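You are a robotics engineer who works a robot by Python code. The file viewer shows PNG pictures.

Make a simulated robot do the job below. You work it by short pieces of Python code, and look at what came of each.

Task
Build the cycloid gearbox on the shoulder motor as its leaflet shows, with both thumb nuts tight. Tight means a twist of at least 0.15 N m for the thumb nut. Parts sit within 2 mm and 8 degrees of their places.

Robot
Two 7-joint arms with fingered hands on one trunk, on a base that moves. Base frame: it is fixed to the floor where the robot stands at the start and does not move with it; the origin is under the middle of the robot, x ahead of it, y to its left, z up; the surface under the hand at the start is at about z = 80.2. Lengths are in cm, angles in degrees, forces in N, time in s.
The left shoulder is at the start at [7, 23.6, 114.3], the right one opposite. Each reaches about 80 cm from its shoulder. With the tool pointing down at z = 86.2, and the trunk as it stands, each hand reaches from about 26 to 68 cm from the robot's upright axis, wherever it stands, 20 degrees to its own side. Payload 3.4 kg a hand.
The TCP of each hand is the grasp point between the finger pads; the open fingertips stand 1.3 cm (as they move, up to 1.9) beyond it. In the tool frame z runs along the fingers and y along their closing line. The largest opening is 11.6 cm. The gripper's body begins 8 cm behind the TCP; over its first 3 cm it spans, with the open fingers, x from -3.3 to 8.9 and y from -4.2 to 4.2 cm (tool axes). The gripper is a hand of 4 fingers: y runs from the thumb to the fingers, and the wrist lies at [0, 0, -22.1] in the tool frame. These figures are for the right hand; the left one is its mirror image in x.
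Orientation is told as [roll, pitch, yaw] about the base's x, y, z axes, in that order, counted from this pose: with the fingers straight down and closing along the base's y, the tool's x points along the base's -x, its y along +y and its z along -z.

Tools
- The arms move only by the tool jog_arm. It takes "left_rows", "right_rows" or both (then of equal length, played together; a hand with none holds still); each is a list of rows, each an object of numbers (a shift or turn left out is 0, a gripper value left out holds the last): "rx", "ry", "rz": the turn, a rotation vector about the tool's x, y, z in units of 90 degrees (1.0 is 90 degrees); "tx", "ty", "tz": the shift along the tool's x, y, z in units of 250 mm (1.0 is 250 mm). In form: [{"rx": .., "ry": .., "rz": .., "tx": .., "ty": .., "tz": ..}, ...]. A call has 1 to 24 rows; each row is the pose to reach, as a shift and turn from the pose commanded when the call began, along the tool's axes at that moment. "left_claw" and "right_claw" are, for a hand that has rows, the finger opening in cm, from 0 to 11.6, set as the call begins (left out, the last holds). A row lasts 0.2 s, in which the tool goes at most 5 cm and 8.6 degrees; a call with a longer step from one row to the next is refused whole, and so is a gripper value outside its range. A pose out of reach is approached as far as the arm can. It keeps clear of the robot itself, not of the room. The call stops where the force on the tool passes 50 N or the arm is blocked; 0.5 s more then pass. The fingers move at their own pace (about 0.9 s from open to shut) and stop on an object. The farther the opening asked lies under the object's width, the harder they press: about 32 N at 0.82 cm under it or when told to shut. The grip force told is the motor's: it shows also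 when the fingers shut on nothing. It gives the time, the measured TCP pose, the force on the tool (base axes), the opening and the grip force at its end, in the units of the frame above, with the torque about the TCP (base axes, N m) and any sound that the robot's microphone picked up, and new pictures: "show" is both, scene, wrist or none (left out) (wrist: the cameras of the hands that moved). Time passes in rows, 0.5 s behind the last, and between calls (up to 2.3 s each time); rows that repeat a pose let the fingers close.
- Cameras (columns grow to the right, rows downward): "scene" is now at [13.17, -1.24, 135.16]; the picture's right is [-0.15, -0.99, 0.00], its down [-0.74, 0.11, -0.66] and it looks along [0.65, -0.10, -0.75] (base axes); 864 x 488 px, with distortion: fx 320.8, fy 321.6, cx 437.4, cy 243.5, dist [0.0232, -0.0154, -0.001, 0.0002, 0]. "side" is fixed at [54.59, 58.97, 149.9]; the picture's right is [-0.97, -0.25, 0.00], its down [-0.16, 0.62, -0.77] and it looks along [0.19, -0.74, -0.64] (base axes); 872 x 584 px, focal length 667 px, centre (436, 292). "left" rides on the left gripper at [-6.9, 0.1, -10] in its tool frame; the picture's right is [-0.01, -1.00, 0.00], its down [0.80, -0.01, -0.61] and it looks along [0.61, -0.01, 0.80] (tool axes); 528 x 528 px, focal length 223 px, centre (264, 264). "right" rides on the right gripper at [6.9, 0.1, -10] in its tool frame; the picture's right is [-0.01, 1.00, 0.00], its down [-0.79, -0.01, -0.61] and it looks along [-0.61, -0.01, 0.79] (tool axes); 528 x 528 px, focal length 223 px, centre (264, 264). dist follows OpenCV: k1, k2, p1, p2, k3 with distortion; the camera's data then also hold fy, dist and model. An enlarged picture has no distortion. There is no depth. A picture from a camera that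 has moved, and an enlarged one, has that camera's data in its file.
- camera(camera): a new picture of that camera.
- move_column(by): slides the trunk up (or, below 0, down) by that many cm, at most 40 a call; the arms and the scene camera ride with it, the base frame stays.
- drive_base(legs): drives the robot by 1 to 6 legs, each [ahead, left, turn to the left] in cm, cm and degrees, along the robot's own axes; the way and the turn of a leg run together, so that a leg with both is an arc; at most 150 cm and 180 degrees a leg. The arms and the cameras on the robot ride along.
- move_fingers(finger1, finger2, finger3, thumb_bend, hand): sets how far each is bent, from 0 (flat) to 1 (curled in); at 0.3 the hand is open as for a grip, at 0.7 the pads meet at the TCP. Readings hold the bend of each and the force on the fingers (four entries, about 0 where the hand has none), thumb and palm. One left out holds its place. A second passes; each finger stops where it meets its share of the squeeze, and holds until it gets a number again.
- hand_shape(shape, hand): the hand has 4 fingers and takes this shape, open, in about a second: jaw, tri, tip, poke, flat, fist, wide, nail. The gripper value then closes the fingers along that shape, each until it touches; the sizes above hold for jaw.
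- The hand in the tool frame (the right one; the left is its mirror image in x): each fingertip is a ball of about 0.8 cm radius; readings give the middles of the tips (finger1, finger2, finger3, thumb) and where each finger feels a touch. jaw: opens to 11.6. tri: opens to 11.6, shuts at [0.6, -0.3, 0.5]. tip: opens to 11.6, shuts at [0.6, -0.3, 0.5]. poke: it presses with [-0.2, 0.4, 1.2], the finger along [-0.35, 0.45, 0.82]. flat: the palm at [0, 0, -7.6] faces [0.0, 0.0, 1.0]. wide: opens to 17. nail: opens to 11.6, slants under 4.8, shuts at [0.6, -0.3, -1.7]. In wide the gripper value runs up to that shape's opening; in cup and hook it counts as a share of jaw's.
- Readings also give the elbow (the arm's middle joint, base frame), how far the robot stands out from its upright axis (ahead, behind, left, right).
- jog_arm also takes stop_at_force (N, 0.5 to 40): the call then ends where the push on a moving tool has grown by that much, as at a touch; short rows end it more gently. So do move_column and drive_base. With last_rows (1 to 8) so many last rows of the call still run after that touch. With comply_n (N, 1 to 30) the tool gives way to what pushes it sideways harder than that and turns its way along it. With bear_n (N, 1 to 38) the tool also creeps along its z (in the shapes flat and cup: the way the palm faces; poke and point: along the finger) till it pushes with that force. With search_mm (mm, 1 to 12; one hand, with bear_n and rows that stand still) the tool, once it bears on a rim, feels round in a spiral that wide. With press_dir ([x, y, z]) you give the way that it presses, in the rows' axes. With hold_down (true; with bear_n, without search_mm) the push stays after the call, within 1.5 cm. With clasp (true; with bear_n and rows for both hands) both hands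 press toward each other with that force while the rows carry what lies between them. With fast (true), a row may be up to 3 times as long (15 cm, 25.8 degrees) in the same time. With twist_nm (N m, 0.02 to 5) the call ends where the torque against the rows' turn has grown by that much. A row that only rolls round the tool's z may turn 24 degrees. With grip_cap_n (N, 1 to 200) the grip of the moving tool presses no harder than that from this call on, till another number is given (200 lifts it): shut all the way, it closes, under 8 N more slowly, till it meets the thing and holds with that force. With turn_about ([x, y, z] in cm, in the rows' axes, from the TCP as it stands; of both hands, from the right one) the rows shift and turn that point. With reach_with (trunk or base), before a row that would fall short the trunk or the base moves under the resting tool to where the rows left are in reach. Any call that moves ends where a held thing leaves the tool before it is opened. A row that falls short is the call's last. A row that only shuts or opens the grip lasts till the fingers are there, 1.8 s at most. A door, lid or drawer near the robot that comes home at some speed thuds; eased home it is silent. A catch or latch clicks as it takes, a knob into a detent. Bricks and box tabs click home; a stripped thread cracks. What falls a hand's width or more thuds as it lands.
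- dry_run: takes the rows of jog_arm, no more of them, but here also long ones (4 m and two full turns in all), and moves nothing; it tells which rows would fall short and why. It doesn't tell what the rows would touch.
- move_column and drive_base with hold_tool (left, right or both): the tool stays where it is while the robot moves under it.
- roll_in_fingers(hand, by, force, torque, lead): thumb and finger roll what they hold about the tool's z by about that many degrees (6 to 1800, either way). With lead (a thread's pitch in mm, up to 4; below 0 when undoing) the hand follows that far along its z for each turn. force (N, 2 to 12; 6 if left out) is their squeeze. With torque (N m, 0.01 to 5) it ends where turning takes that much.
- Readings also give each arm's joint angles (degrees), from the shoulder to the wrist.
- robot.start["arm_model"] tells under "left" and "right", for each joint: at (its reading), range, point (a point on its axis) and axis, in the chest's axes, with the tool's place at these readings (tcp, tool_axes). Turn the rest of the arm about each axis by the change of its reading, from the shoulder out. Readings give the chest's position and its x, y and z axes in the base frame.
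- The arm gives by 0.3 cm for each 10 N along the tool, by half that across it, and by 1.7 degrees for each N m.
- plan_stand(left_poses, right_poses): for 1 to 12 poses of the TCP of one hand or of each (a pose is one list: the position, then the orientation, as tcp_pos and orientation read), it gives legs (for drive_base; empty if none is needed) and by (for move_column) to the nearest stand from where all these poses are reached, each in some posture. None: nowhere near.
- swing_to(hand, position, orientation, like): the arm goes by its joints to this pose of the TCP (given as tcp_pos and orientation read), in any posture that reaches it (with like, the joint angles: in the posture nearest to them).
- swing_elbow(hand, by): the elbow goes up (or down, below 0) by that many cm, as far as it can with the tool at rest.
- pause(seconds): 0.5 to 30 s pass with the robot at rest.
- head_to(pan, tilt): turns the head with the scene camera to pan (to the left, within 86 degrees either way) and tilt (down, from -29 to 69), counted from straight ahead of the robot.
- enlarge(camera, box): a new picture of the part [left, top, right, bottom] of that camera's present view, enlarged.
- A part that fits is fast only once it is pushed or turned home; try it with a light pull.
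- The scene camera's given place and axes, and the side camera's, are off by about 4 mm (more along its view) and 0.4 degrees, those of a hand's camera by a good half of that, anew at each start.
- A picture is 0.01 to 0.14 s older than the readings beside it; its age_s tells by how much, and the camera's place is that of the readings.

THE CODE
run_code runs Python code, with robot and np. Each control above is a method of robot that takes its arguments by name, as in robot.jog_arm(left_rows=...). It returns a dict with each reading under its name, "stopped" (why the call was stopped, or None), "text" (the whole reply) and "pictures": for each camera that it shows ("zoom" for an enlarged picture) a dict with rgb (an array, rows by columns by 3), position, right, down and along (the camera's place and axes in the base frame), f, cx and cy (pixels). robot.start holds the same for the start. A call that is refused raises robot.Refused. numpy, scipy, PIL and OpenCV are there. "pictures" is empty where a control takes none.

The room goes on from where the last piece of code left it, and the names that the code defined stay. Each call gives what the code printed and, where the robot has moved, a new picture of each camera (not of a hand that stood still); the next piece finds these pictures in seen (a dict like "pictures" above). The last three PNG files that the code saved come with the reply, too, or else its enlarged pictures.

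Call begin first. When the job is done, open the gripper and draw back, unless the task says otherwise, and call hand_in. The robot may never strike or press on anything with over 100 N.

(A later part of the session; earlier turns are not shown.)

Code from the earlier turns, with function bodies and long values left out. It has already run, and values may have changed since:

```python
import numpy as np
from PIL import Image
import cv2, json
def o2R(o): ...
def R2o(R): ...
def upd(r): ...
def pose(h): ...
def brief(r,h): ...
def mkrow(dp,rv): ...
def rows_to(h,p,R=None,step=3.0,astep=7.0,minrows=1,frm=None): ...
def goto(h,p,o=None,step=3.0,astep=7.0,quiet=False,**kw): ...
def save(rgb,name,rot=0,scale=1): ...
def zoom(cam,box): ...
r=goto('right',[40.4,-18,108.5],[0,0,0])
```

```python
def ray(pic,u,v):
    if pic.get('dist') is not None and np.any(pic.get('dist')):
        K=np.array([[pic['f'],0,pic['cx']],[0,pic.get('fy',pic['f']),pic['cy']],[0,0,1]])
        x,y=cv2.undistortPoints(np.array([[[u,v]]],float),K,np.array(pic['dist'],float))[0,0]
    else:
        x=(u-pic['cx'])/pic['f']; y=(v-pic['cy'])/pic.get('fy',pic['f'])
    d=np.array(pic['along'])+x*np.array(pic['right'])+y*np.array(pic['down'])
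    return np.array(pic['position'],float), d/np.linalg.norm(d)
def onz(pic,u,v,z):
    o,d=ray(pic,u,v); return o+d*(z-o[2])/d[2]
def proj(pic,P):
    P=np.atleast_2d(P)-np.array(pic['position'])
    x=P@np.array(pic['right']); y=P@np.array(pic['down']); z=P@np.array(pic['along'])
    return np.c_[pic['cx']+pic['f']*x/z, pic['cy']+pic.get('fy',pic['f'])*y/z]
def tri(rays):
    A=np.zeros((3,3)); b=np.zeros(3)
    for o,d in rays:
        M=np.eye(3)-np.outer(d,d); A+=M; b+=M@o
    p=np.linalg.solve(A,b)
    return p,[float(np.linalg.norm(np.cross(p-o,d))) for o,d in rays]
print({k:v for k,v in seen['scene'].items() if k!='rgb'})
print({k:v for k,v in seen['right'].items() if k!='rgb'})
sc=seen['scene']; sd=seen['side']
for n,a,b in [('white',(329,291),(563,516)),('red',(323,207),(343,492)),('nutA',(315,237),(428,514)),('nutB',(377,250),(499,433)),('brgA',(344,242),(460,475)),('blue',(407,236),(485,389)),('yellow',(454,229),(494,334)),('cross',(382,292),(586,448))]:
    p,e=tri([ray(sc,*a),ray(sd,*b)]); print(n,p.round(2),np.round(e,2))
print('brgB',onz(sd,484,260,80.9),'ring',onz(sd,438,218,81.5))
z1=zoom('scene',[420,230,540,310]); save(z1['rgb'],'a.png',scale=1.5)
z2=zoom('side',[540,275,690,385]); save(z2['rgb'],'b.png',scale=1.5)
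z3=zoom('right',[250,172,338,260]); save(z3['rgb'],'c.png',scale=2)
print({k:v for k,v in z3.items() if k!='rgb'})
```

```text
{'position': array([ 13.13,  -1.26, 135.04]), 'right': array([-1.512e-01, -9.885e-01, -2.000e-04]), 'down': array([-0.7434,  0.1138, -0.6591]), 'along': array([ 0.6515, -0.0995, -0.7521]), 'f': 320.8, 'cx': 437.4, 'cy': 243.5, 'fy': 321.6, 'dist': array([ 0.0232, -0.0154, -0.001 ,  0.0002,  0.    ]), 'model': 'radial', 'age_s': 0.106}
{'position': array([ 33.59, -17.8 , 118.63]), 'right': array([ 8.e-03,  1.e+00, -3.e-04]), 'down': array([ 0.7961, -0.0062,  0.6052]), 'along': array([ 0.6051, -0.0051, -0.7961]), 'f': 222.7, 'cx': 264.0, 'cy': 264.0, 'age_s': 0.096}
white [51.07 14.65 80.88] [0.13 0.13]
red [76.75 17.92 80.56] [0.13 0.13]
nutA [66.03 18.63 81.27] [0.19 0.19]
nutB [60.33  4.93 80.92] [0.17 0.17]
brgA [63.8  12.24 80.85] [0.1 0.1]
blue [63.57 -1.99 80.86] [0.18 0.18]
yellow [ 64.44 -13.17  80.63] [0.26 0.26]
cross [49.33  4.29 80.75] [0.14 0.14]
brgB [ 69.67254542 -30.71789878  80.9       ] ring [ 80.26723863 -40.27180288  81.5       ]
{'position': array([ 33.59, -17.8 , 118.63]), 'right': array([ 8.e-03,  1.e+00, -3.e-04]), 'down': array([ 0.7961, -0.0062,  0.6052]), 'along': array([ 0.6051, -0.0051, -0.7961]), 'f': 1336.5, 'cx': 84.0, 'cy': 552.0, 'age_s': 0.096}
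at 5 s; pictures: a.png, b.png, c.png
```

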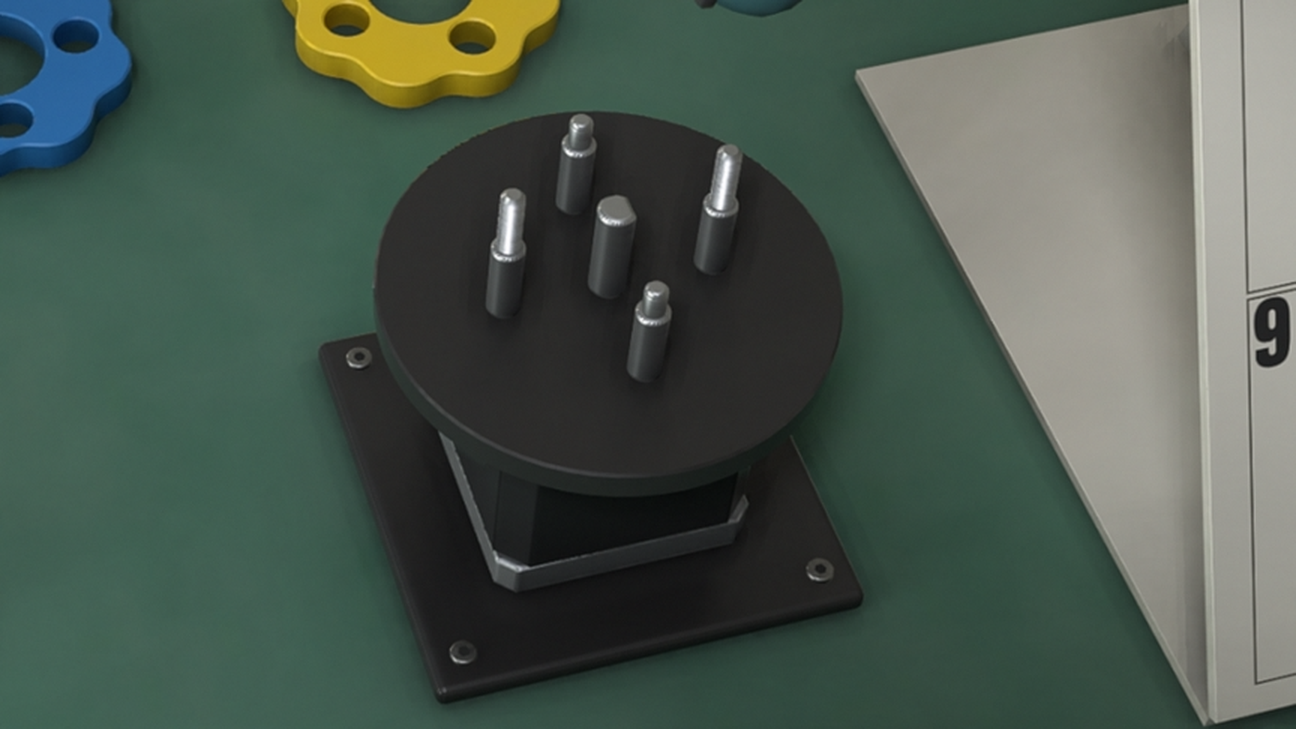

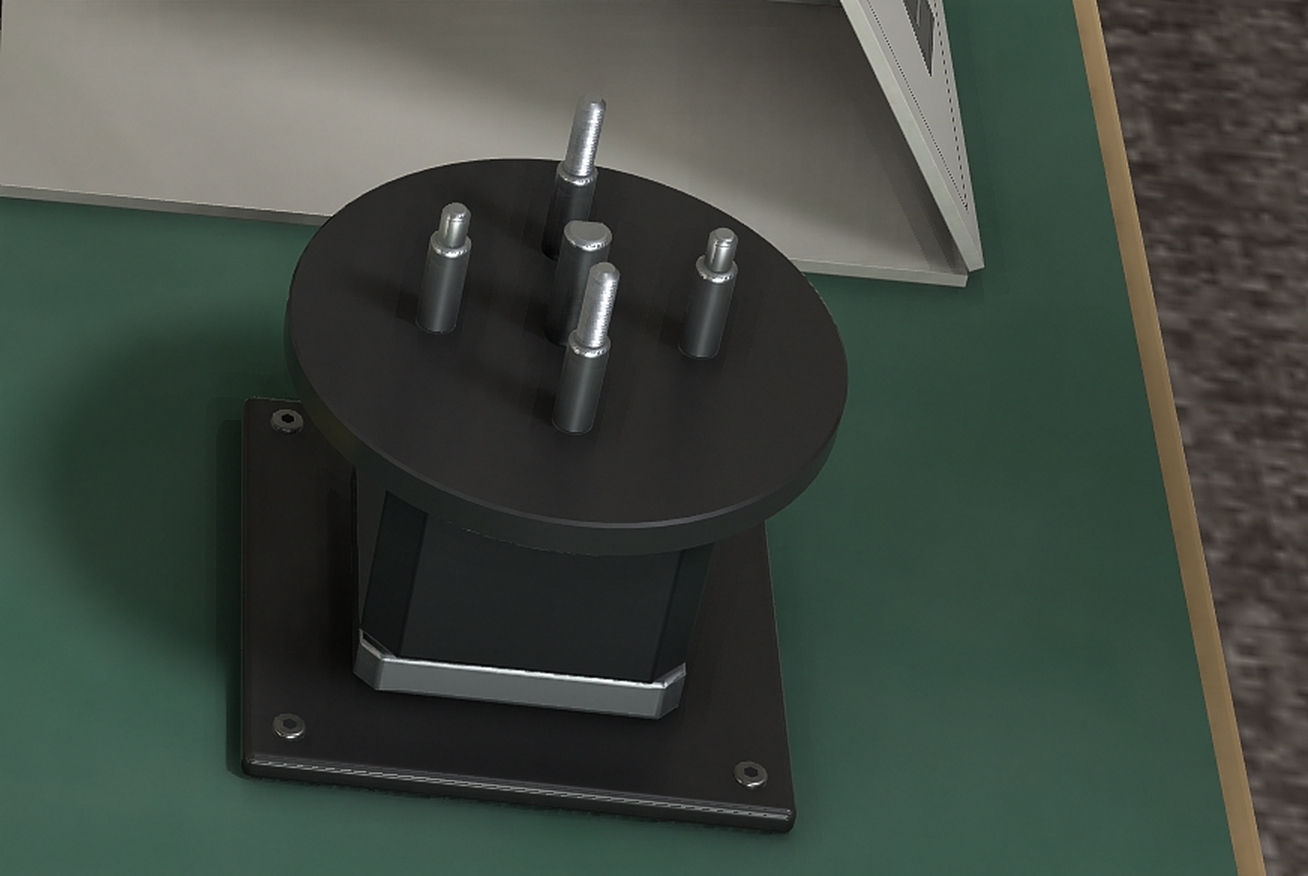

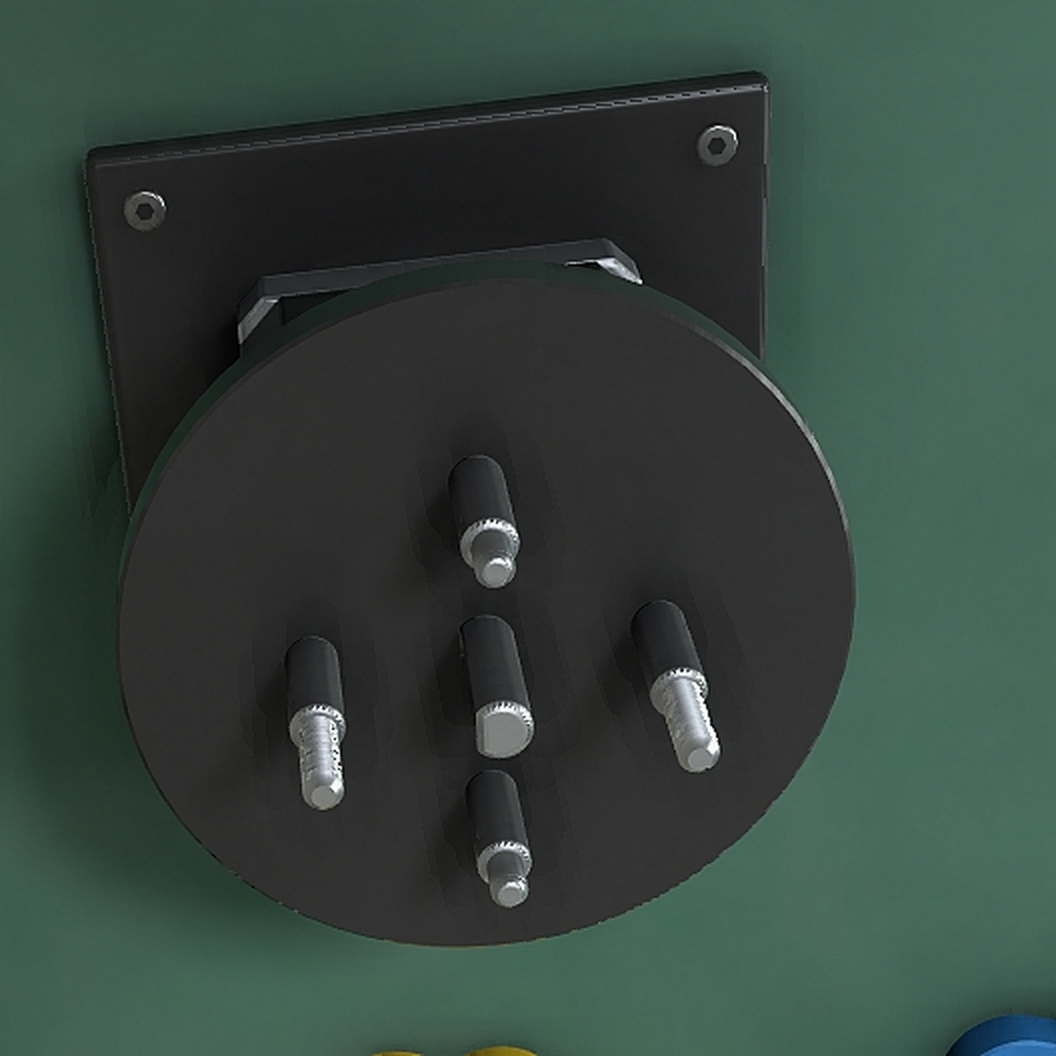

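```python
pts={'px':((581,120),(455,209),(511,892)),'py':((512,194),(604,269),(699,756)),'my':((729,150),(593,101),(323,796)),'mx':((657,287),(723,234),(495,570)),'shaft':((616,207),(588,232),(504,733)),
'sh_px':((578,150),(450,245),(504,864)),'sh_py':((508,249),(589,343),(679,690)),'sh_my':((721,205),(577,175),(317,725)),'sh_mx':((653,313),(717,270),(490,543)),
'b_px':((572,202),(436,320),(491,792)),'b_py':((503,306),(573,420),(658,626)),'b_mx':((644,368),(699,346),(476,482)),
'scr1':((463,651),(750,773),(717,145))}
for n,(a,b,c) in pts.items():
    p,e=tri([ray(z1,a[0]/1.5,a[1]/1.5),ray(z2,b[0]/1.5,b[1]/1.5),ray(z3,c[0]/2,c[1]/2)]); print(n,p.round(2),np.round(e,2))
za=zoom('side',[490,410,635,545]); save(za['rgb'],'a.png',scale=1.5)
zb=zoom('side',[325,440,485,540]); save(zb['rgb'],'b.png',scale=1.5)
zc=zoom('side',[400,190,545,287]); save(zc['rgb'],'c.png',scale=1.5)
```

```text
px [ 51.75 -13.7   89.81] [0.3  0.05 0.33]
py [ 49.27 -11.7   90.71] [0.27 0.08 0.33]
my [ 49.74 -16.18  90.72] [0.3  0.09 0.37]
mx [ 47.26 -14.2   89.81] [0.3  0.07 0.35]
shaft [ 49.51 -13.92  89.64] [0.3  0.09 0.37]
sh_px [ 51.74 -13.7   88.99] [0.37 0.07 0.42]
sh_py [ 49.25 -11.7   89.04] [0.3  0.08 0.37]
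sh_my [ 49.73 -16.2   89.  ] [0.31 0.09 0.37]
sh_mx [ 47.24 -14.18  89.03] [0.32 0.1  0.39]
b_px [ 51.73 -13.71  87.24] [0.34 0.07 0.39]
b_py [ 49.24 -11.7   87.24] [0.34 0.09 0.42]
b_mx [ 47.24 -14.18  87.24] [0.34 0.1  0.42]
scr1 [ 45.09 -10.37  80.85] [0.36 0.12 0.46]
at 5 s; pictures: a.png, b.png, c.png
```

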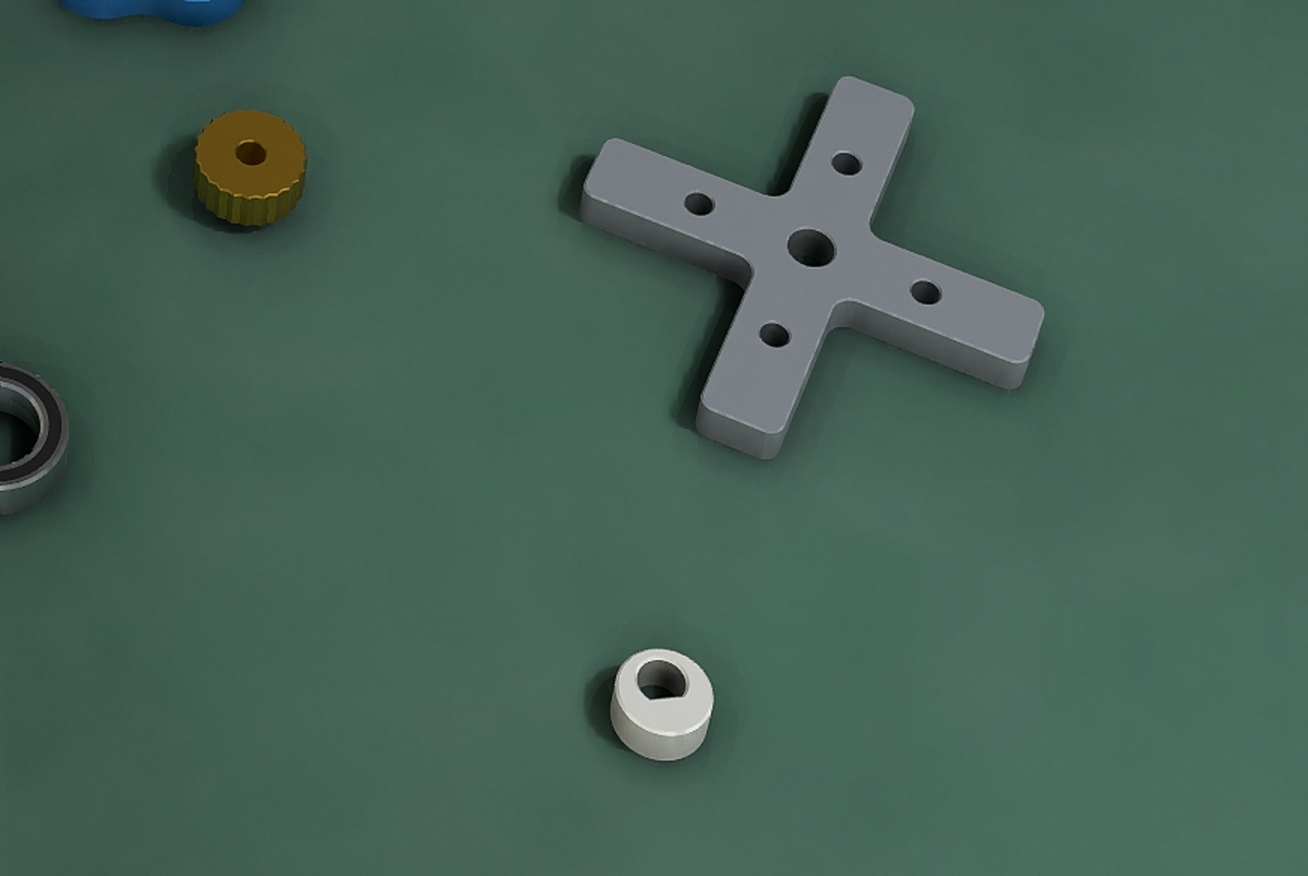

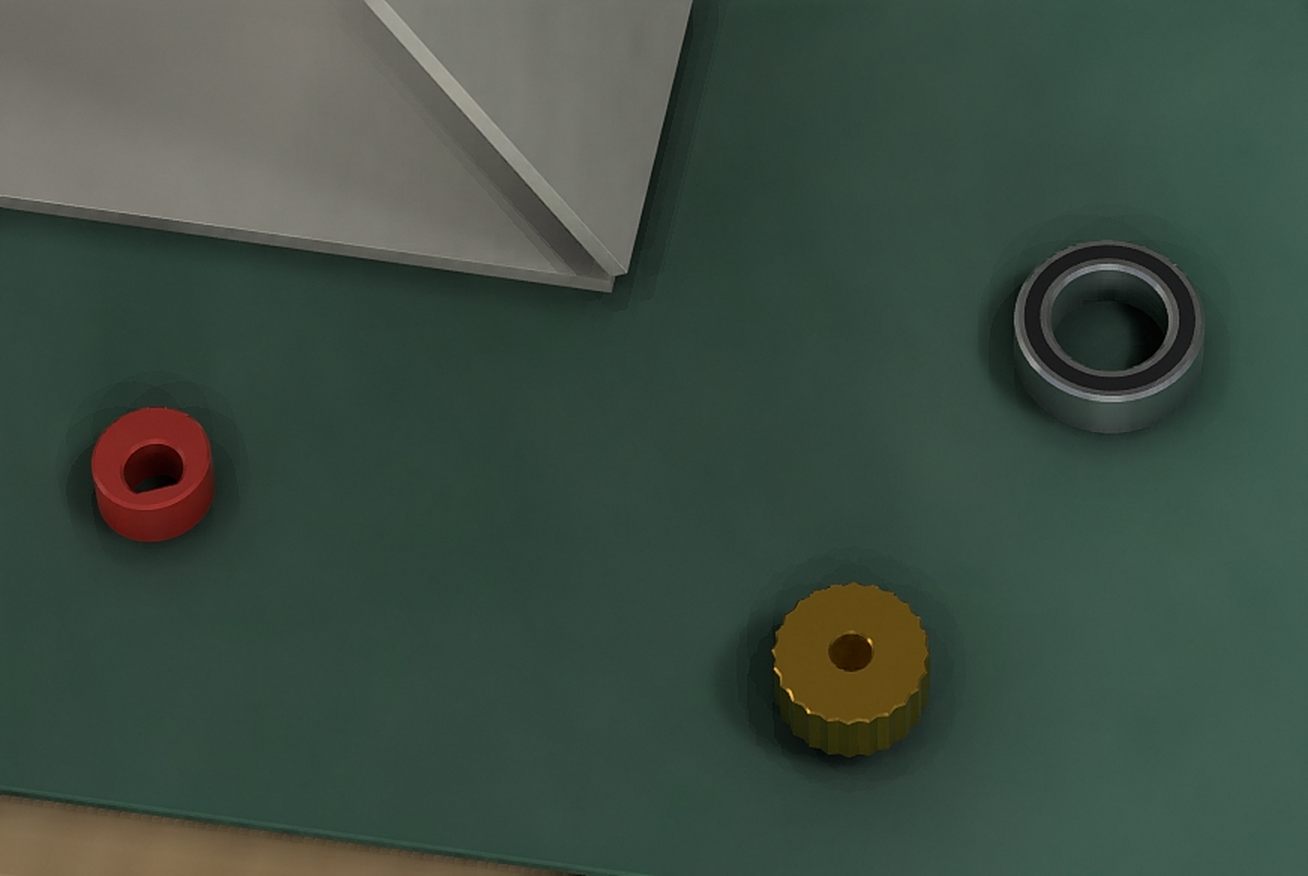

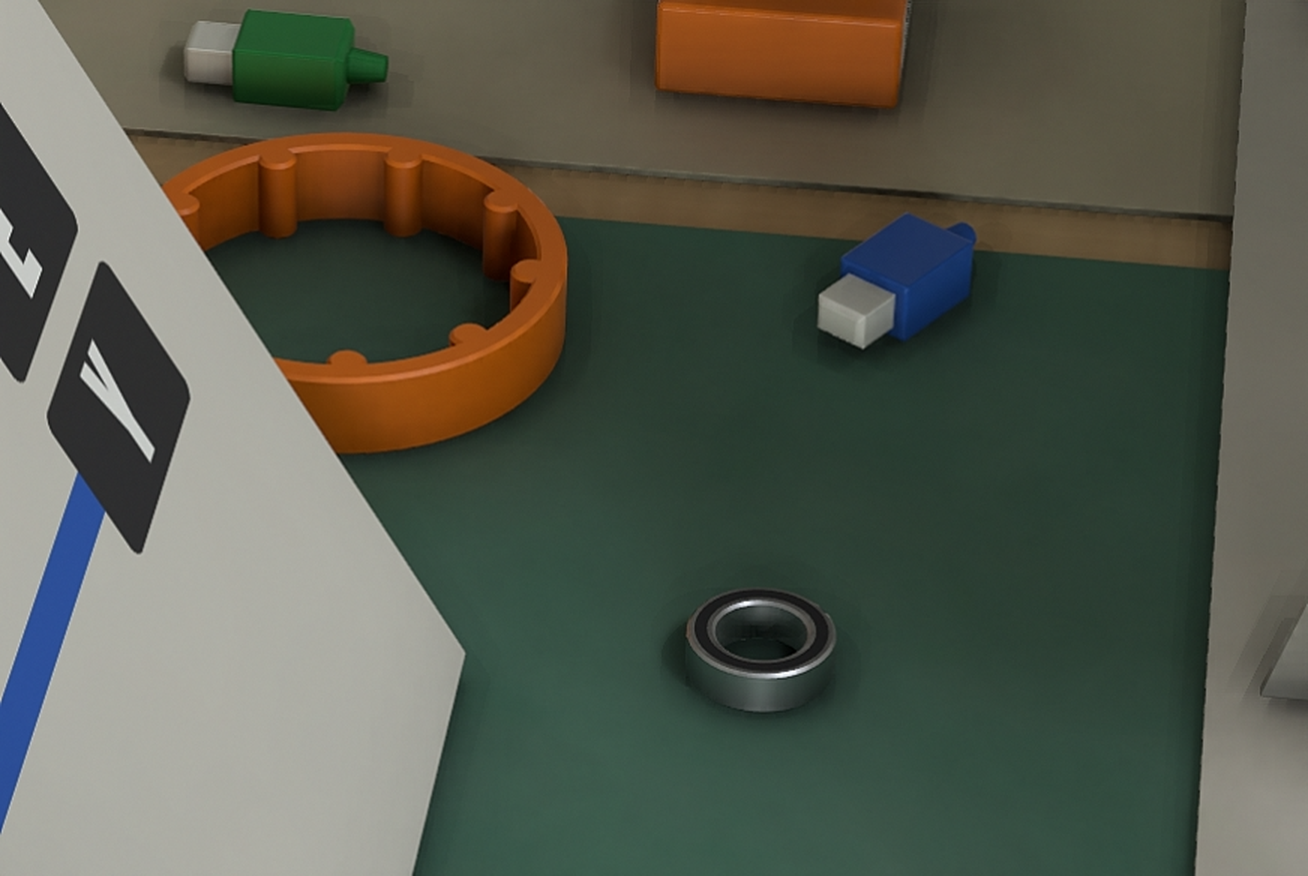

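```python
sc=seen['scene']; sd=seen['side']
for n,a,b in [('cyc top-left',(537,142),(583,139)),('cyc bot-left',(541,309),(655,307)),('cyc base back-left',(503,237),(532,299)),('cyc top-right',(752,112),(578,41)),
  ('wir top-left',(311,82),(244,293)),('wir top-right',(501,63),(353,113)),('wir bot-left',(343,221),(401,470)),('wir bot-right',(508,194),(451,262))]:
    p,e=tri([ray(sc,*a),ray(sd,*b)]); print(n,p.round(2),np.round(e,2))
print('cyc bot-right',onz(sc,724,265,80.4))
print('table front-left',onz(sc,293,394,80.2),'front right',onz(sc,655,295,80.2), 'back-left',onz(sd,192,522,80.2))
print('wall base',onz(sd,420,55,80.2))
print('grip leaflet',onz(sc,250,231,80.3),onz(sc,40,266,80.3))
r=upd(robot.hand_shape(shape='tip',hand='left')); print(r['text'])
```

```text
cyc top-left [ 56.01 -23.97 107.87] [0.69 0.69]
cyc bot-left [ 41.13 -25.73  80.55] [0.25 0.25]
cyc base back-left [ 60.37 -23.81  80.01] [0.09 0.09]
cyc top-right [ 60.68 -66.64 106.44] [0.08 0.08]
wir top-left [ 86.3   14.26 106.48] [0.14 0.14]
wir top-right [ 90.14 -27.84 106.45] [0.05 0.05]
wir bot-left [71.13 12.92 80.28] [0.01 0.01]
wir bot-right [ 75.13 -29.58  80.09] [0.14 0.14]
cyc bot-right [ 45.22259138 -67.59992625  80.4       ]
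table front-left [32.44769489 19.24398791 80.2       ] front right [ 40.71366574 -49.02863667  80.2       ] back-left [92.37898471 25.72890105 80.2       ]
wall base [ 106.34661579 -120.41016717   80.2       ]
grip leaflet [70.96195014 34.16029121 80.3       ] [66.96877255 76.52181328 80.3       ]
t: 6.1
left_tcp_pos: [39.1, 12.69, 117.5]
left_orientation: [0.0, 0.2, 0.1]
left_wrist_force: [-0.9, 0.0, -0.6]
left_torque: [0.0, 0.01, -0.02]
left_grip_width: 11.6
left_gripper_force: 0.0
left_shape: tip
left_bend: [0.3, 0.3, 0.3, 0.3]
left_finger forces: [0.0, 0.1, 0.1, 0.0, 0.0, 0.0]
left_fingertips: [[-1.9, 6.58, 0.47], [1.87, 6.56, 0.46], [1.85, -6.56, 0.49], [-1.81, -6.54, 0.49]]
left_joint angles: [116.7, 36.1, -75.2, 98.1, -61.8, 115.3, -18.5]
left_elbow: [27.82, 37.35, 125.5]
right_tcp_pos: [40.42, -17.7, 108.64]
right_orientation: [0.0, 0.1, -0.1]
right_wrist_force: [-0.6, -0.2, -0.4]
right_torque: [-0.01, -0.05, 0.0]
right_grip_width: 11.61
right_gripper_force: 0.0
right_shape: jaw
right_bend: [0.3, 0.3, 0.3, 0.3]
right_finger forces: [0.0, 0.0, 0.0, 0.0, 0.0, 0.0]
right_fingertips: [[1.96, 6.6, 0.49], [-1.93, 6.58, 0.52], [-1.93, -6.55, 0.47], [1.85, -6.64, 0.49]]
right_joint angles: [139.2, 46.8, -116.1, 111.0, -56.1, 90.5, 146.6]
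right_elbow: [21.3, -41.83, 128.99]
trunk travel left (down, up): [-65.0, 29.0]
robot x, y, heading: [-0.15, -0.41, -0.3]
stands out: [48.7, 26.3, 44.4, 49.0]
chest position: [0.3, 0.01, 114.22]
chest axes: [[1.0, 0.0, -0.0025], [0.0, 1.0, 0.0002], [0.0025, -0.0002, 1.0]]
head pan, tilt: [-8.7, 48.6]
at 6 s; pictures: scene, side
```

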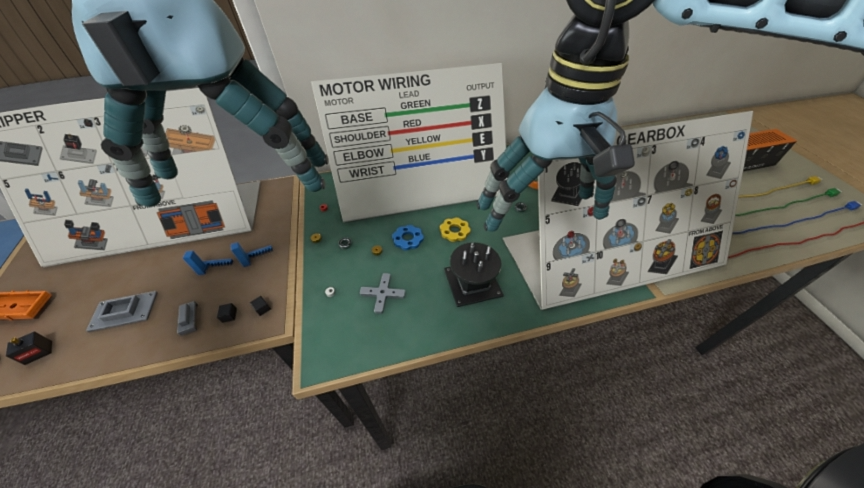

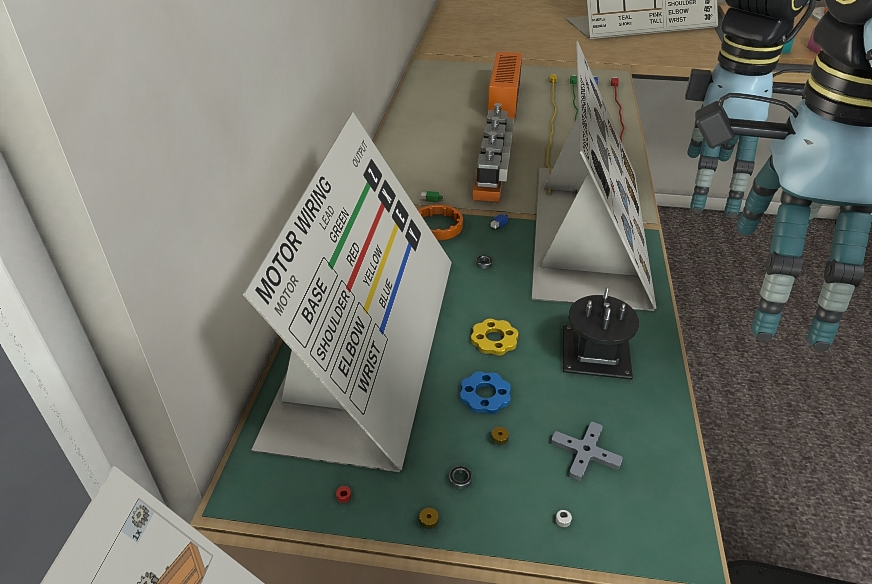

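```python
def claw(h,w,n=3,**kw):
    return upd(robot.jog_arm(**{h+'_rows':[{'tx':0}]*n,h+'_claw':w},**kw))
for w in [8,6,4,2.5,1.5]:
    r=claw('left',w); print(w,r['left_grip_width'],r['left_fingertips'],r['left_bend'])
a=robot.camera(camera='left')['pictures']['left']; b=zoom('side',[660,60,872,380])
r=upd(robot.hand_shape(shape='nail',hand='left'))
for w in [6,4,2.5,1.5]:
    r=claw('left',w); print(w,r['left_grip_width'],r['left_fingertips'],r['left_bend'])
a2=robot.camera(camera='left')['pictures']['left']; b2=zoom('side',[660,60,872,380])
save(np.hstack([a['rgb'],a2['rgb']]),'a.png'); save(np.hstack([b['rgb'],b2['rgb']]),'b.png')
```

```text
8 7.98 [[-1.84, 4.82, 0.5], [1.89, 4.8, 0.49], [1.91, -4.75, 0.55], [-1.94, -4.8, 0.31]] [0.42, 0.42, 0.43, 0.43]
6 5.94 [[-1.94, 3.67, 0.5], [1.96, 3.72, 0.43], [1.92, -3.78, 0.5], [-1.91, -3.78, 0.43]] [0.5, 0.5, 0.5, 0.49]
4 3.93 [[-1.94, 2.61, 0.58], [1.9, 2.77, 0.5], [1.85, -2.81, 0.48], [-1.93, -2.76, 0.48]] [0.57, 0.57, 0.56, 0.56]
2.5 2.51 [[-1.88, 1.99, 0.34], [1.91, 2.02, 0.4], [1.89, -1.97, 0.45], [-1.92, -2.16, 0.56]] [0.62, 0.62, 0.62, 0.61]
1.5 1.46 [[-1.9, 1.41, 0.4], [1.9, 1.38, 0.4], [1.87, -1.44, 0.39], [-1.87, -1.43, 0.39]] [0.65, 0.66, 0.66, 0.65]
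6 5.98 [[-1.95, 3.6, -0.58], [1.92, 3.73, -0.64], [1.96, -3.68, -0.59], [-1.83, -3.71, -0.58]] [0.51, 0.5, 0.51, 0.48]
4 3.83 [[-1.87, 2.44, -1.58], [1.95, 2.52, -1.62], [1.89, -2.6, -1.61], [-1.89, -2.58, -1.55]] [0.61, 0.61, 0.61, 0.48]
2.5 2.41 [[-1.87, 1.92, -1.77], [1.91, 1.87, -1.86], [1.96, -2.02, -1.66], [-1.9, -1.94, -1.68]] [0.66, 0.67, 0.66, 0.48]
1.5 1.46 [[-1.94, 1.46, -1.79], [1.95, 1.63, -1.72], [1.94, -1.6, -1.75], [-1.95, -1.52, -1.7]] [0.71, 0.7, 0.7, 0.48]
at 21 s; pictures: scene, left, side, a.png, b.png
```

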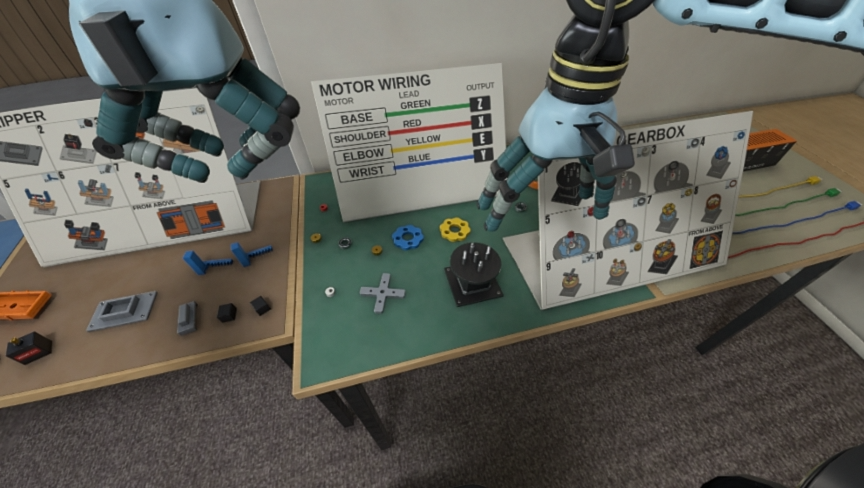

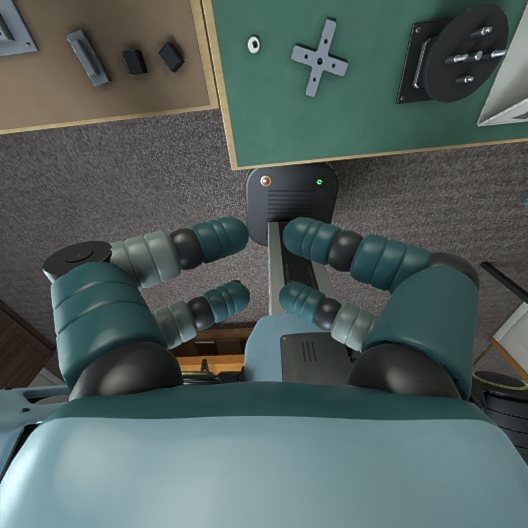

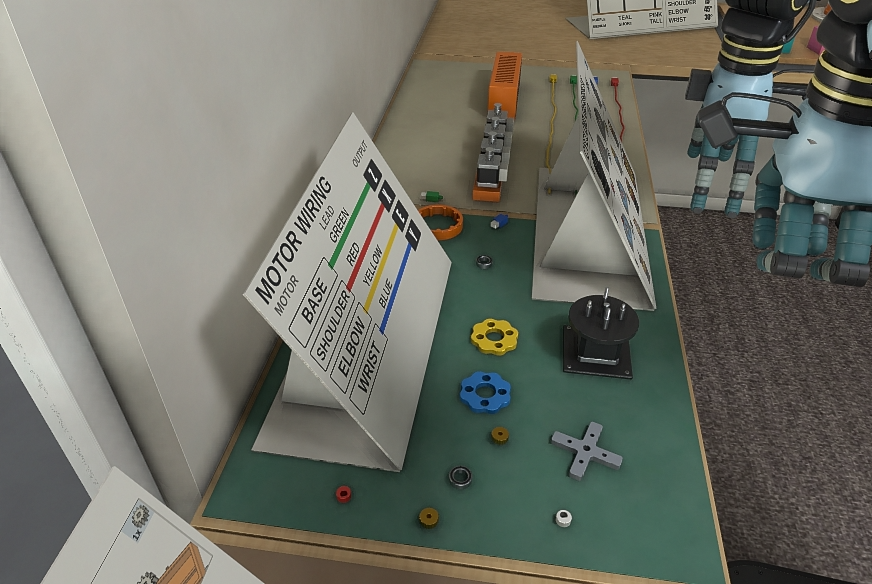

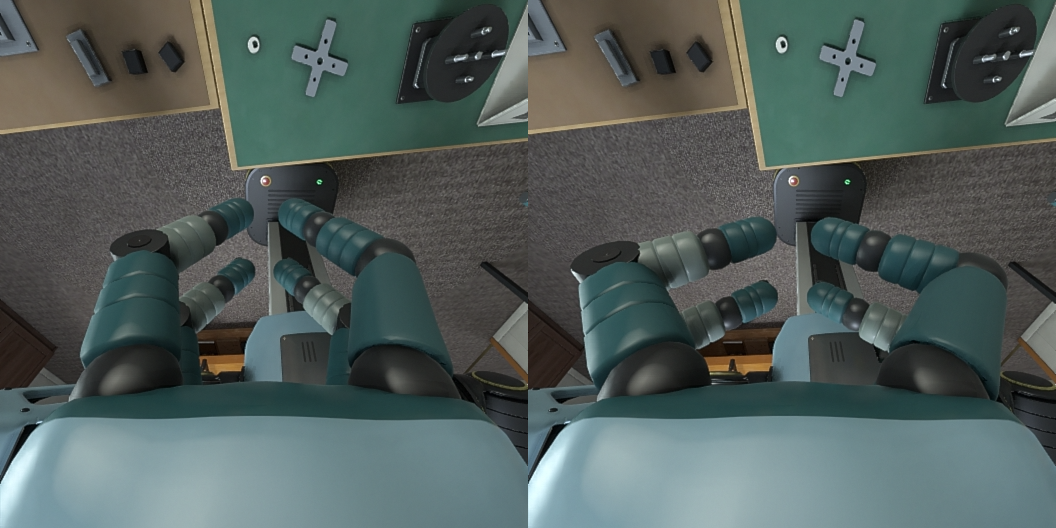

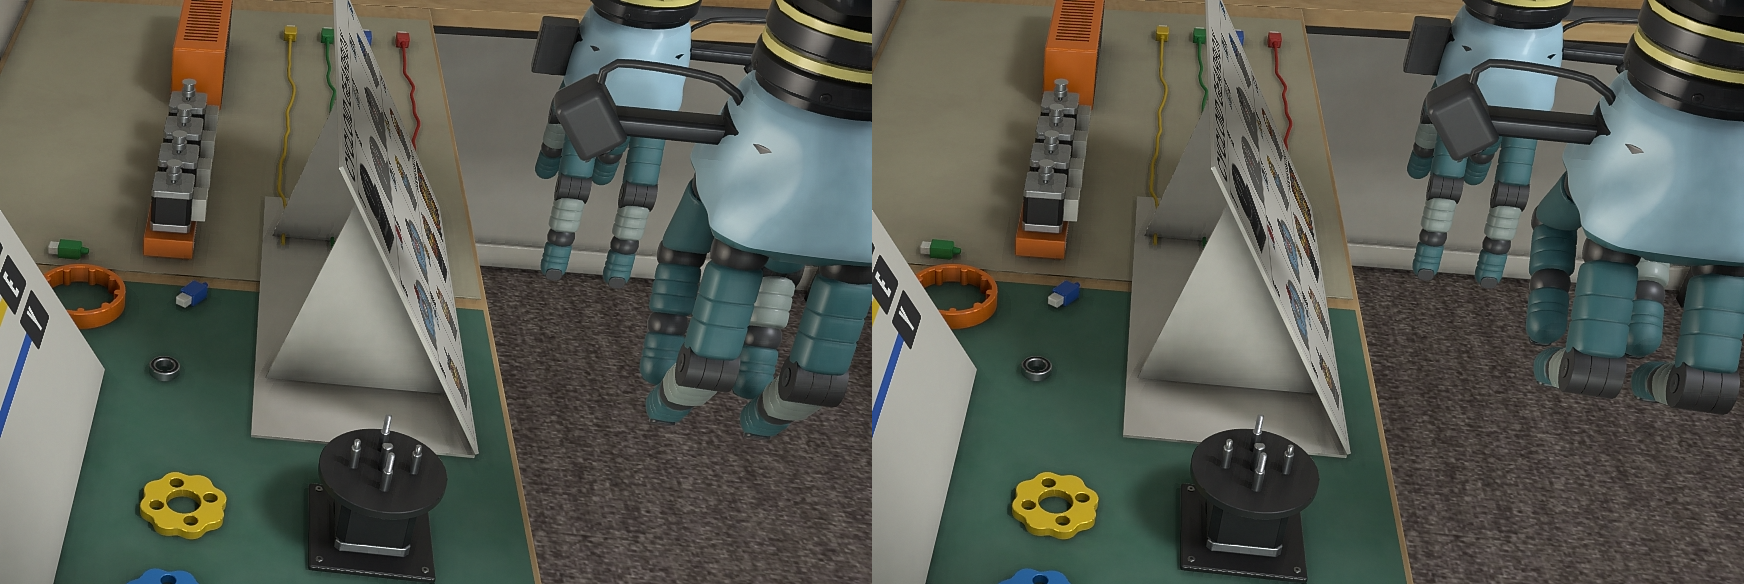

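```python
a2=zoom('left',[170,190,360,380]); b2=zoom('scene',[90,90,310,214])
r=upd(robot.hand_shape(shape='tip',hand='left')); r=claw('left',1.5,n=6); print(r['left_fingertips'],r['left_grip_width'])
a=zoom('left',[170,170,360,360]); b=zoom('scene',[90,110,310,234])
save(np.hstack([a['rgb'],a2['rgb']]),'a.png',scale=1.3); save(np.vstack([b['rgb'],b2['rgb']]),'b.png')
```

```text
[[-1.85, 1.44, 0.48], [1.87, 1.47, 0.47], [1.87, -1.51, 0.5], [-1.89, -1.58, 0.51]] 1.39
at 25 s; pictures: scene, side, a.png, b.png
```

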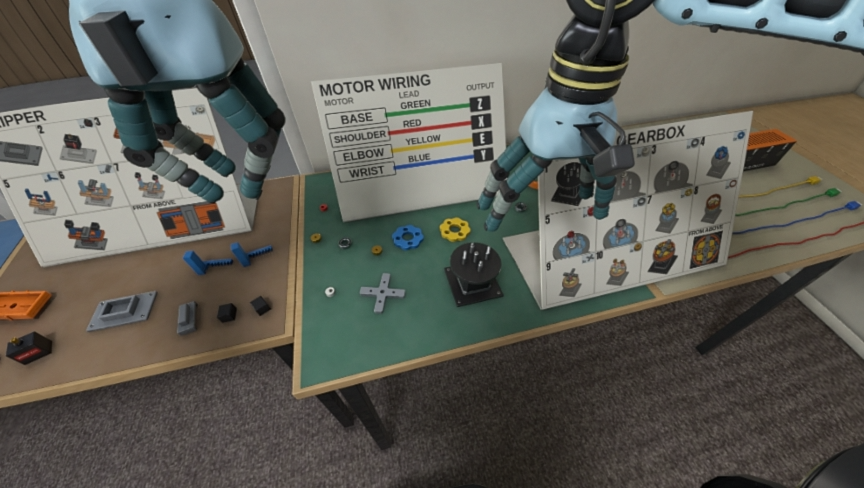

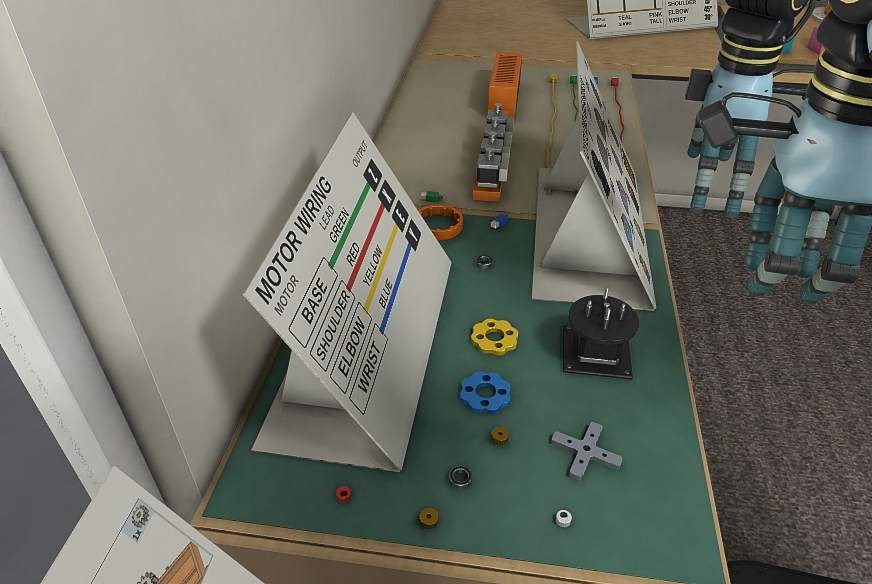

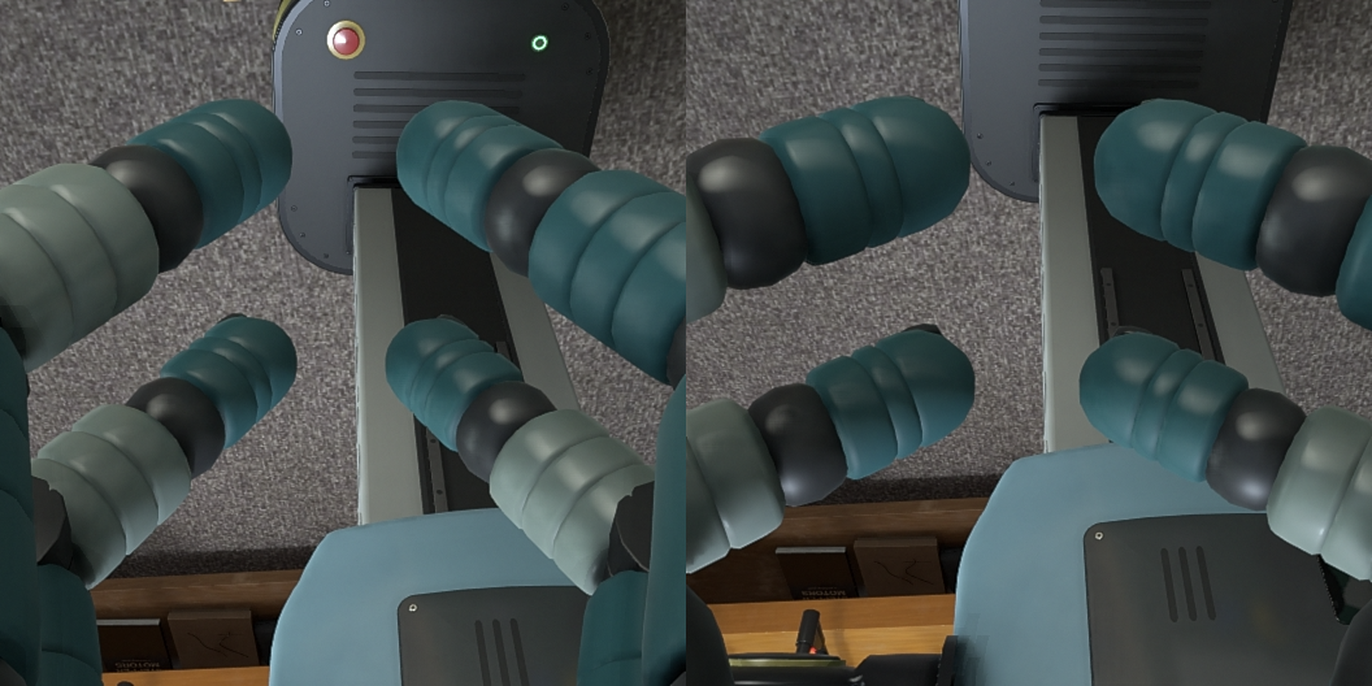

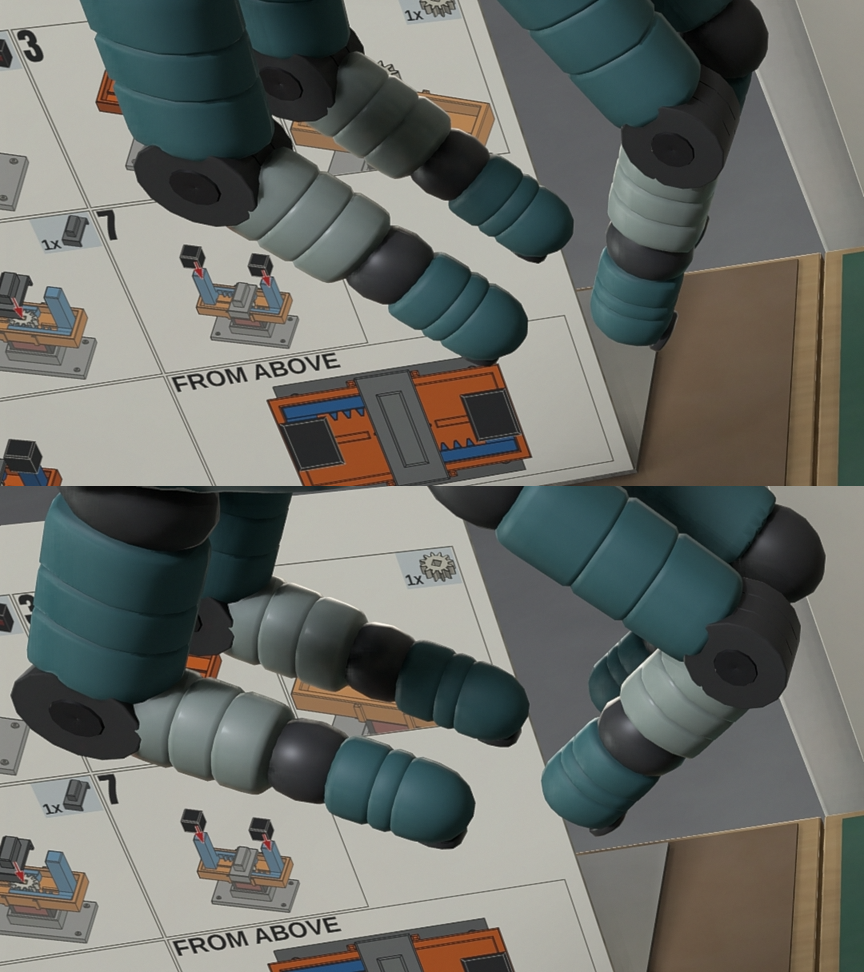

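```python
sc=seen['scene']
for p in [(385,447),(348,424),(703,350)]: print('foot',onz(sc,*p,0).round(1))
lf=robot.camera(camera='left')['pictures']['left']
print('base front',onz(lf,290,163,25).round(1),onz(lf,246,200,25).round(1),onz(lf,338,200,25).round(1),'column',onz(lf,292,223,25).round(1))
print(robot.plan_stand(left_poses=[[76.75,17.9,82,0,0,0],[51,14.6,82,0,0,0],[49.5,-13.9,90,0,0,0],[64.4,-13.2,82,0,0,0]])['text'])
r=upd(robot.head_to(pan=0,tilt=69))
save(r['pictures']['scene']['rgb'],'a.png')
r=upd(robot.head_to(pan=-8.7,tilt=48.6))
```

```text
foot [37.2 14.1  0. ]
foot [46.7 27.4  0. ]
foot [  52.5 -123.     0. ]
base front [22.3  1.5 25. ] [ 5.7 21.  25. ] [  6.1 -22.7  25. ] column [-6.2 -1.9 25. ]
legs: [[30.0, -15.0, 0.0]]
by: 10.0
at 27 s; pictures: scene, side, a.png
```

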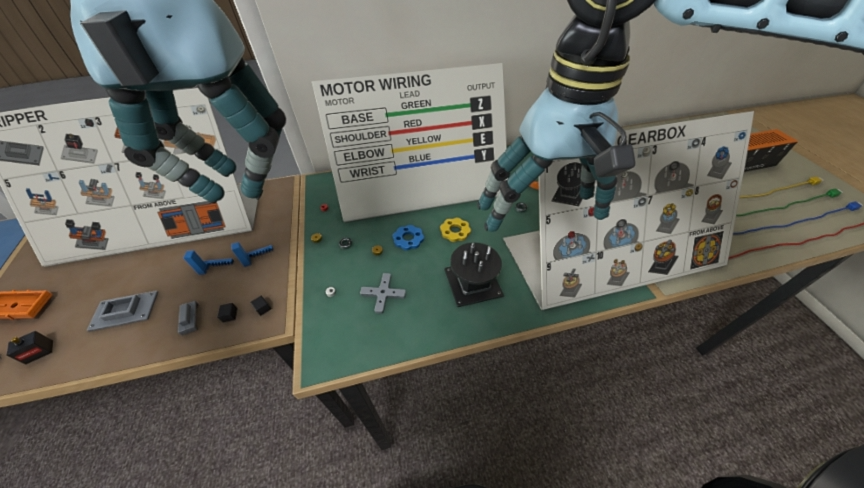

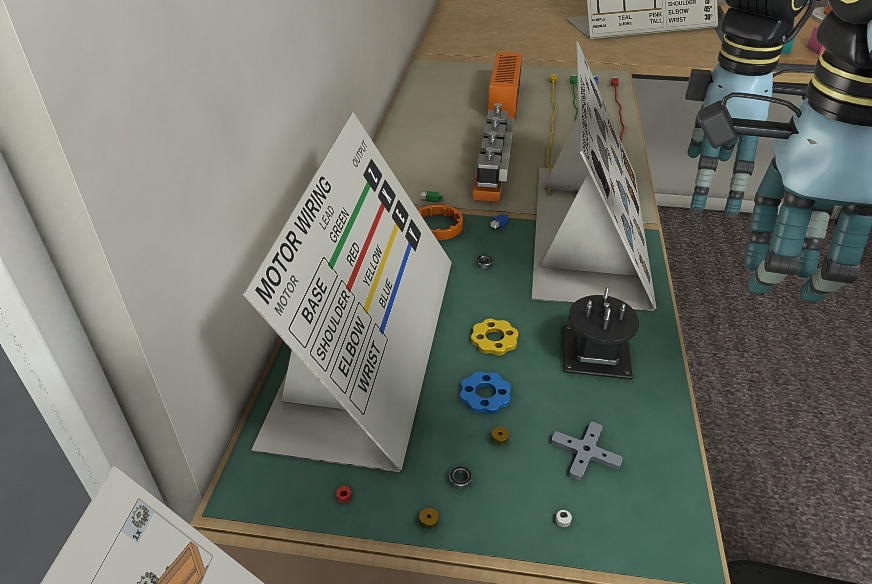

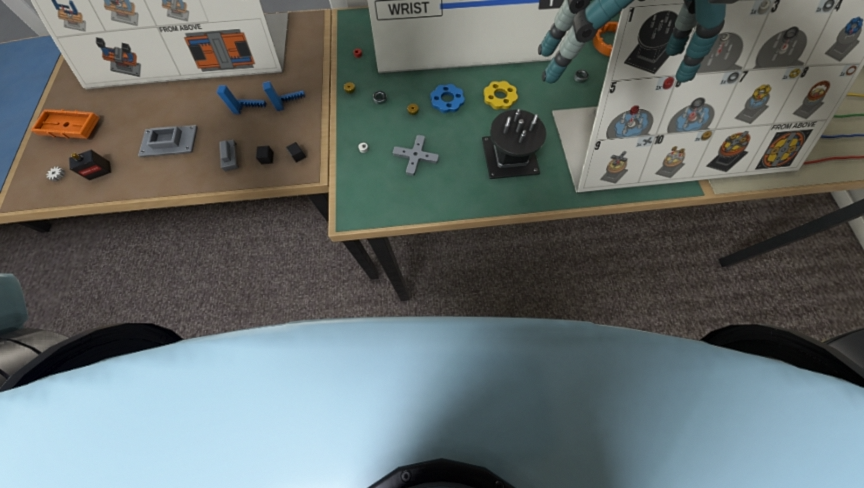

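```python
r=upd(robot.move_column(by=7)); brief(r,'right')
r=upd(robot.drive_base(legs=[[0,-12,0],[15,0,0]])); print(r['text'])
```

```text
t 28.3 right pos [40.36, -17.76, 115.64] ori [0.0, 0.1, 0.0] F [0.2, 0.2, 0.1] T [0.01, -0.02, 0.01] w 11.61 gf 0.0 stopped None
t: 31.4
left_tcp_pos: [53.71, 0.91, 124.68]
left_orientation: [0.0, 0.1, 0.2]
left_wrist_force: [-0.4, 0.7, 0.0]
left_torque: [-0.06, -0.02, -0.01]
left_grip_width: 1.39
left_gripper_force: 0.0
left_shape: tip
left_bend: [0.65, 0.65, 0.65, 0.66]
left_finger forces: [0.0, 0.0, 0.0, 0.0, 0.1, 0.0]
left_fingertips: [[-1.85, 1.44, 0.48], [1.87, 1.47, 0.47], [1.87, -1.51, 0.5], [-1.89, -1.58, 0.51]]
left_joint angles: [117.0, 36.4, -75.4, 98.6, -61.4, 115.2, -18.4]
left_elbow: [42.4, 25.44, 132.74]
right_tcp_pos: [55.2, -29.77, 115.6]
right_orientation: [0.1, 0.0, 0.1]
right_wrist_force: [0.2, 0.7, -0.2]
right_torque: [-0.01, -0.04, -0.01]
right_grip_width: 11.61
right_gripper_force: 0.0
right_shape: jaw
right_bend: [0.3, 0.3, 0.3, 0.3]
right_finger forces: [0.1, 0.1, 0.0, 0.0, 0.1, 0.1]
right_fingertips: [[1.96, 6.6, 0.49], [-1.93, 6.58, 0.52], [-1.93, -6.55, 0.47], [1.85, -6.64, 0.49]]
right_joint angles: [140.0, 46.7, -117.0, 111.2, -55.7, 90.0, 146.4]
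right_elbow: [36.45, -53.72, 136.07]
trunk travel left (down, up): [-71.9, 22.1]
robot x, y, heading: [14.93, -12.03, -0.2]
stands out: [48.4, 26.3, 44.5, 49.0]
chest position: [15.09, -12.09, 121.16]
chest axes: [[1.0, 0.0021, -0.0018], [-0.0021, 1.0, 0.0002], [0.0018, -0.0002, 1.0]]
head pan, tilt: [-8.6, 48.6]
at 31 s; pictures: scene, right, left, side
```

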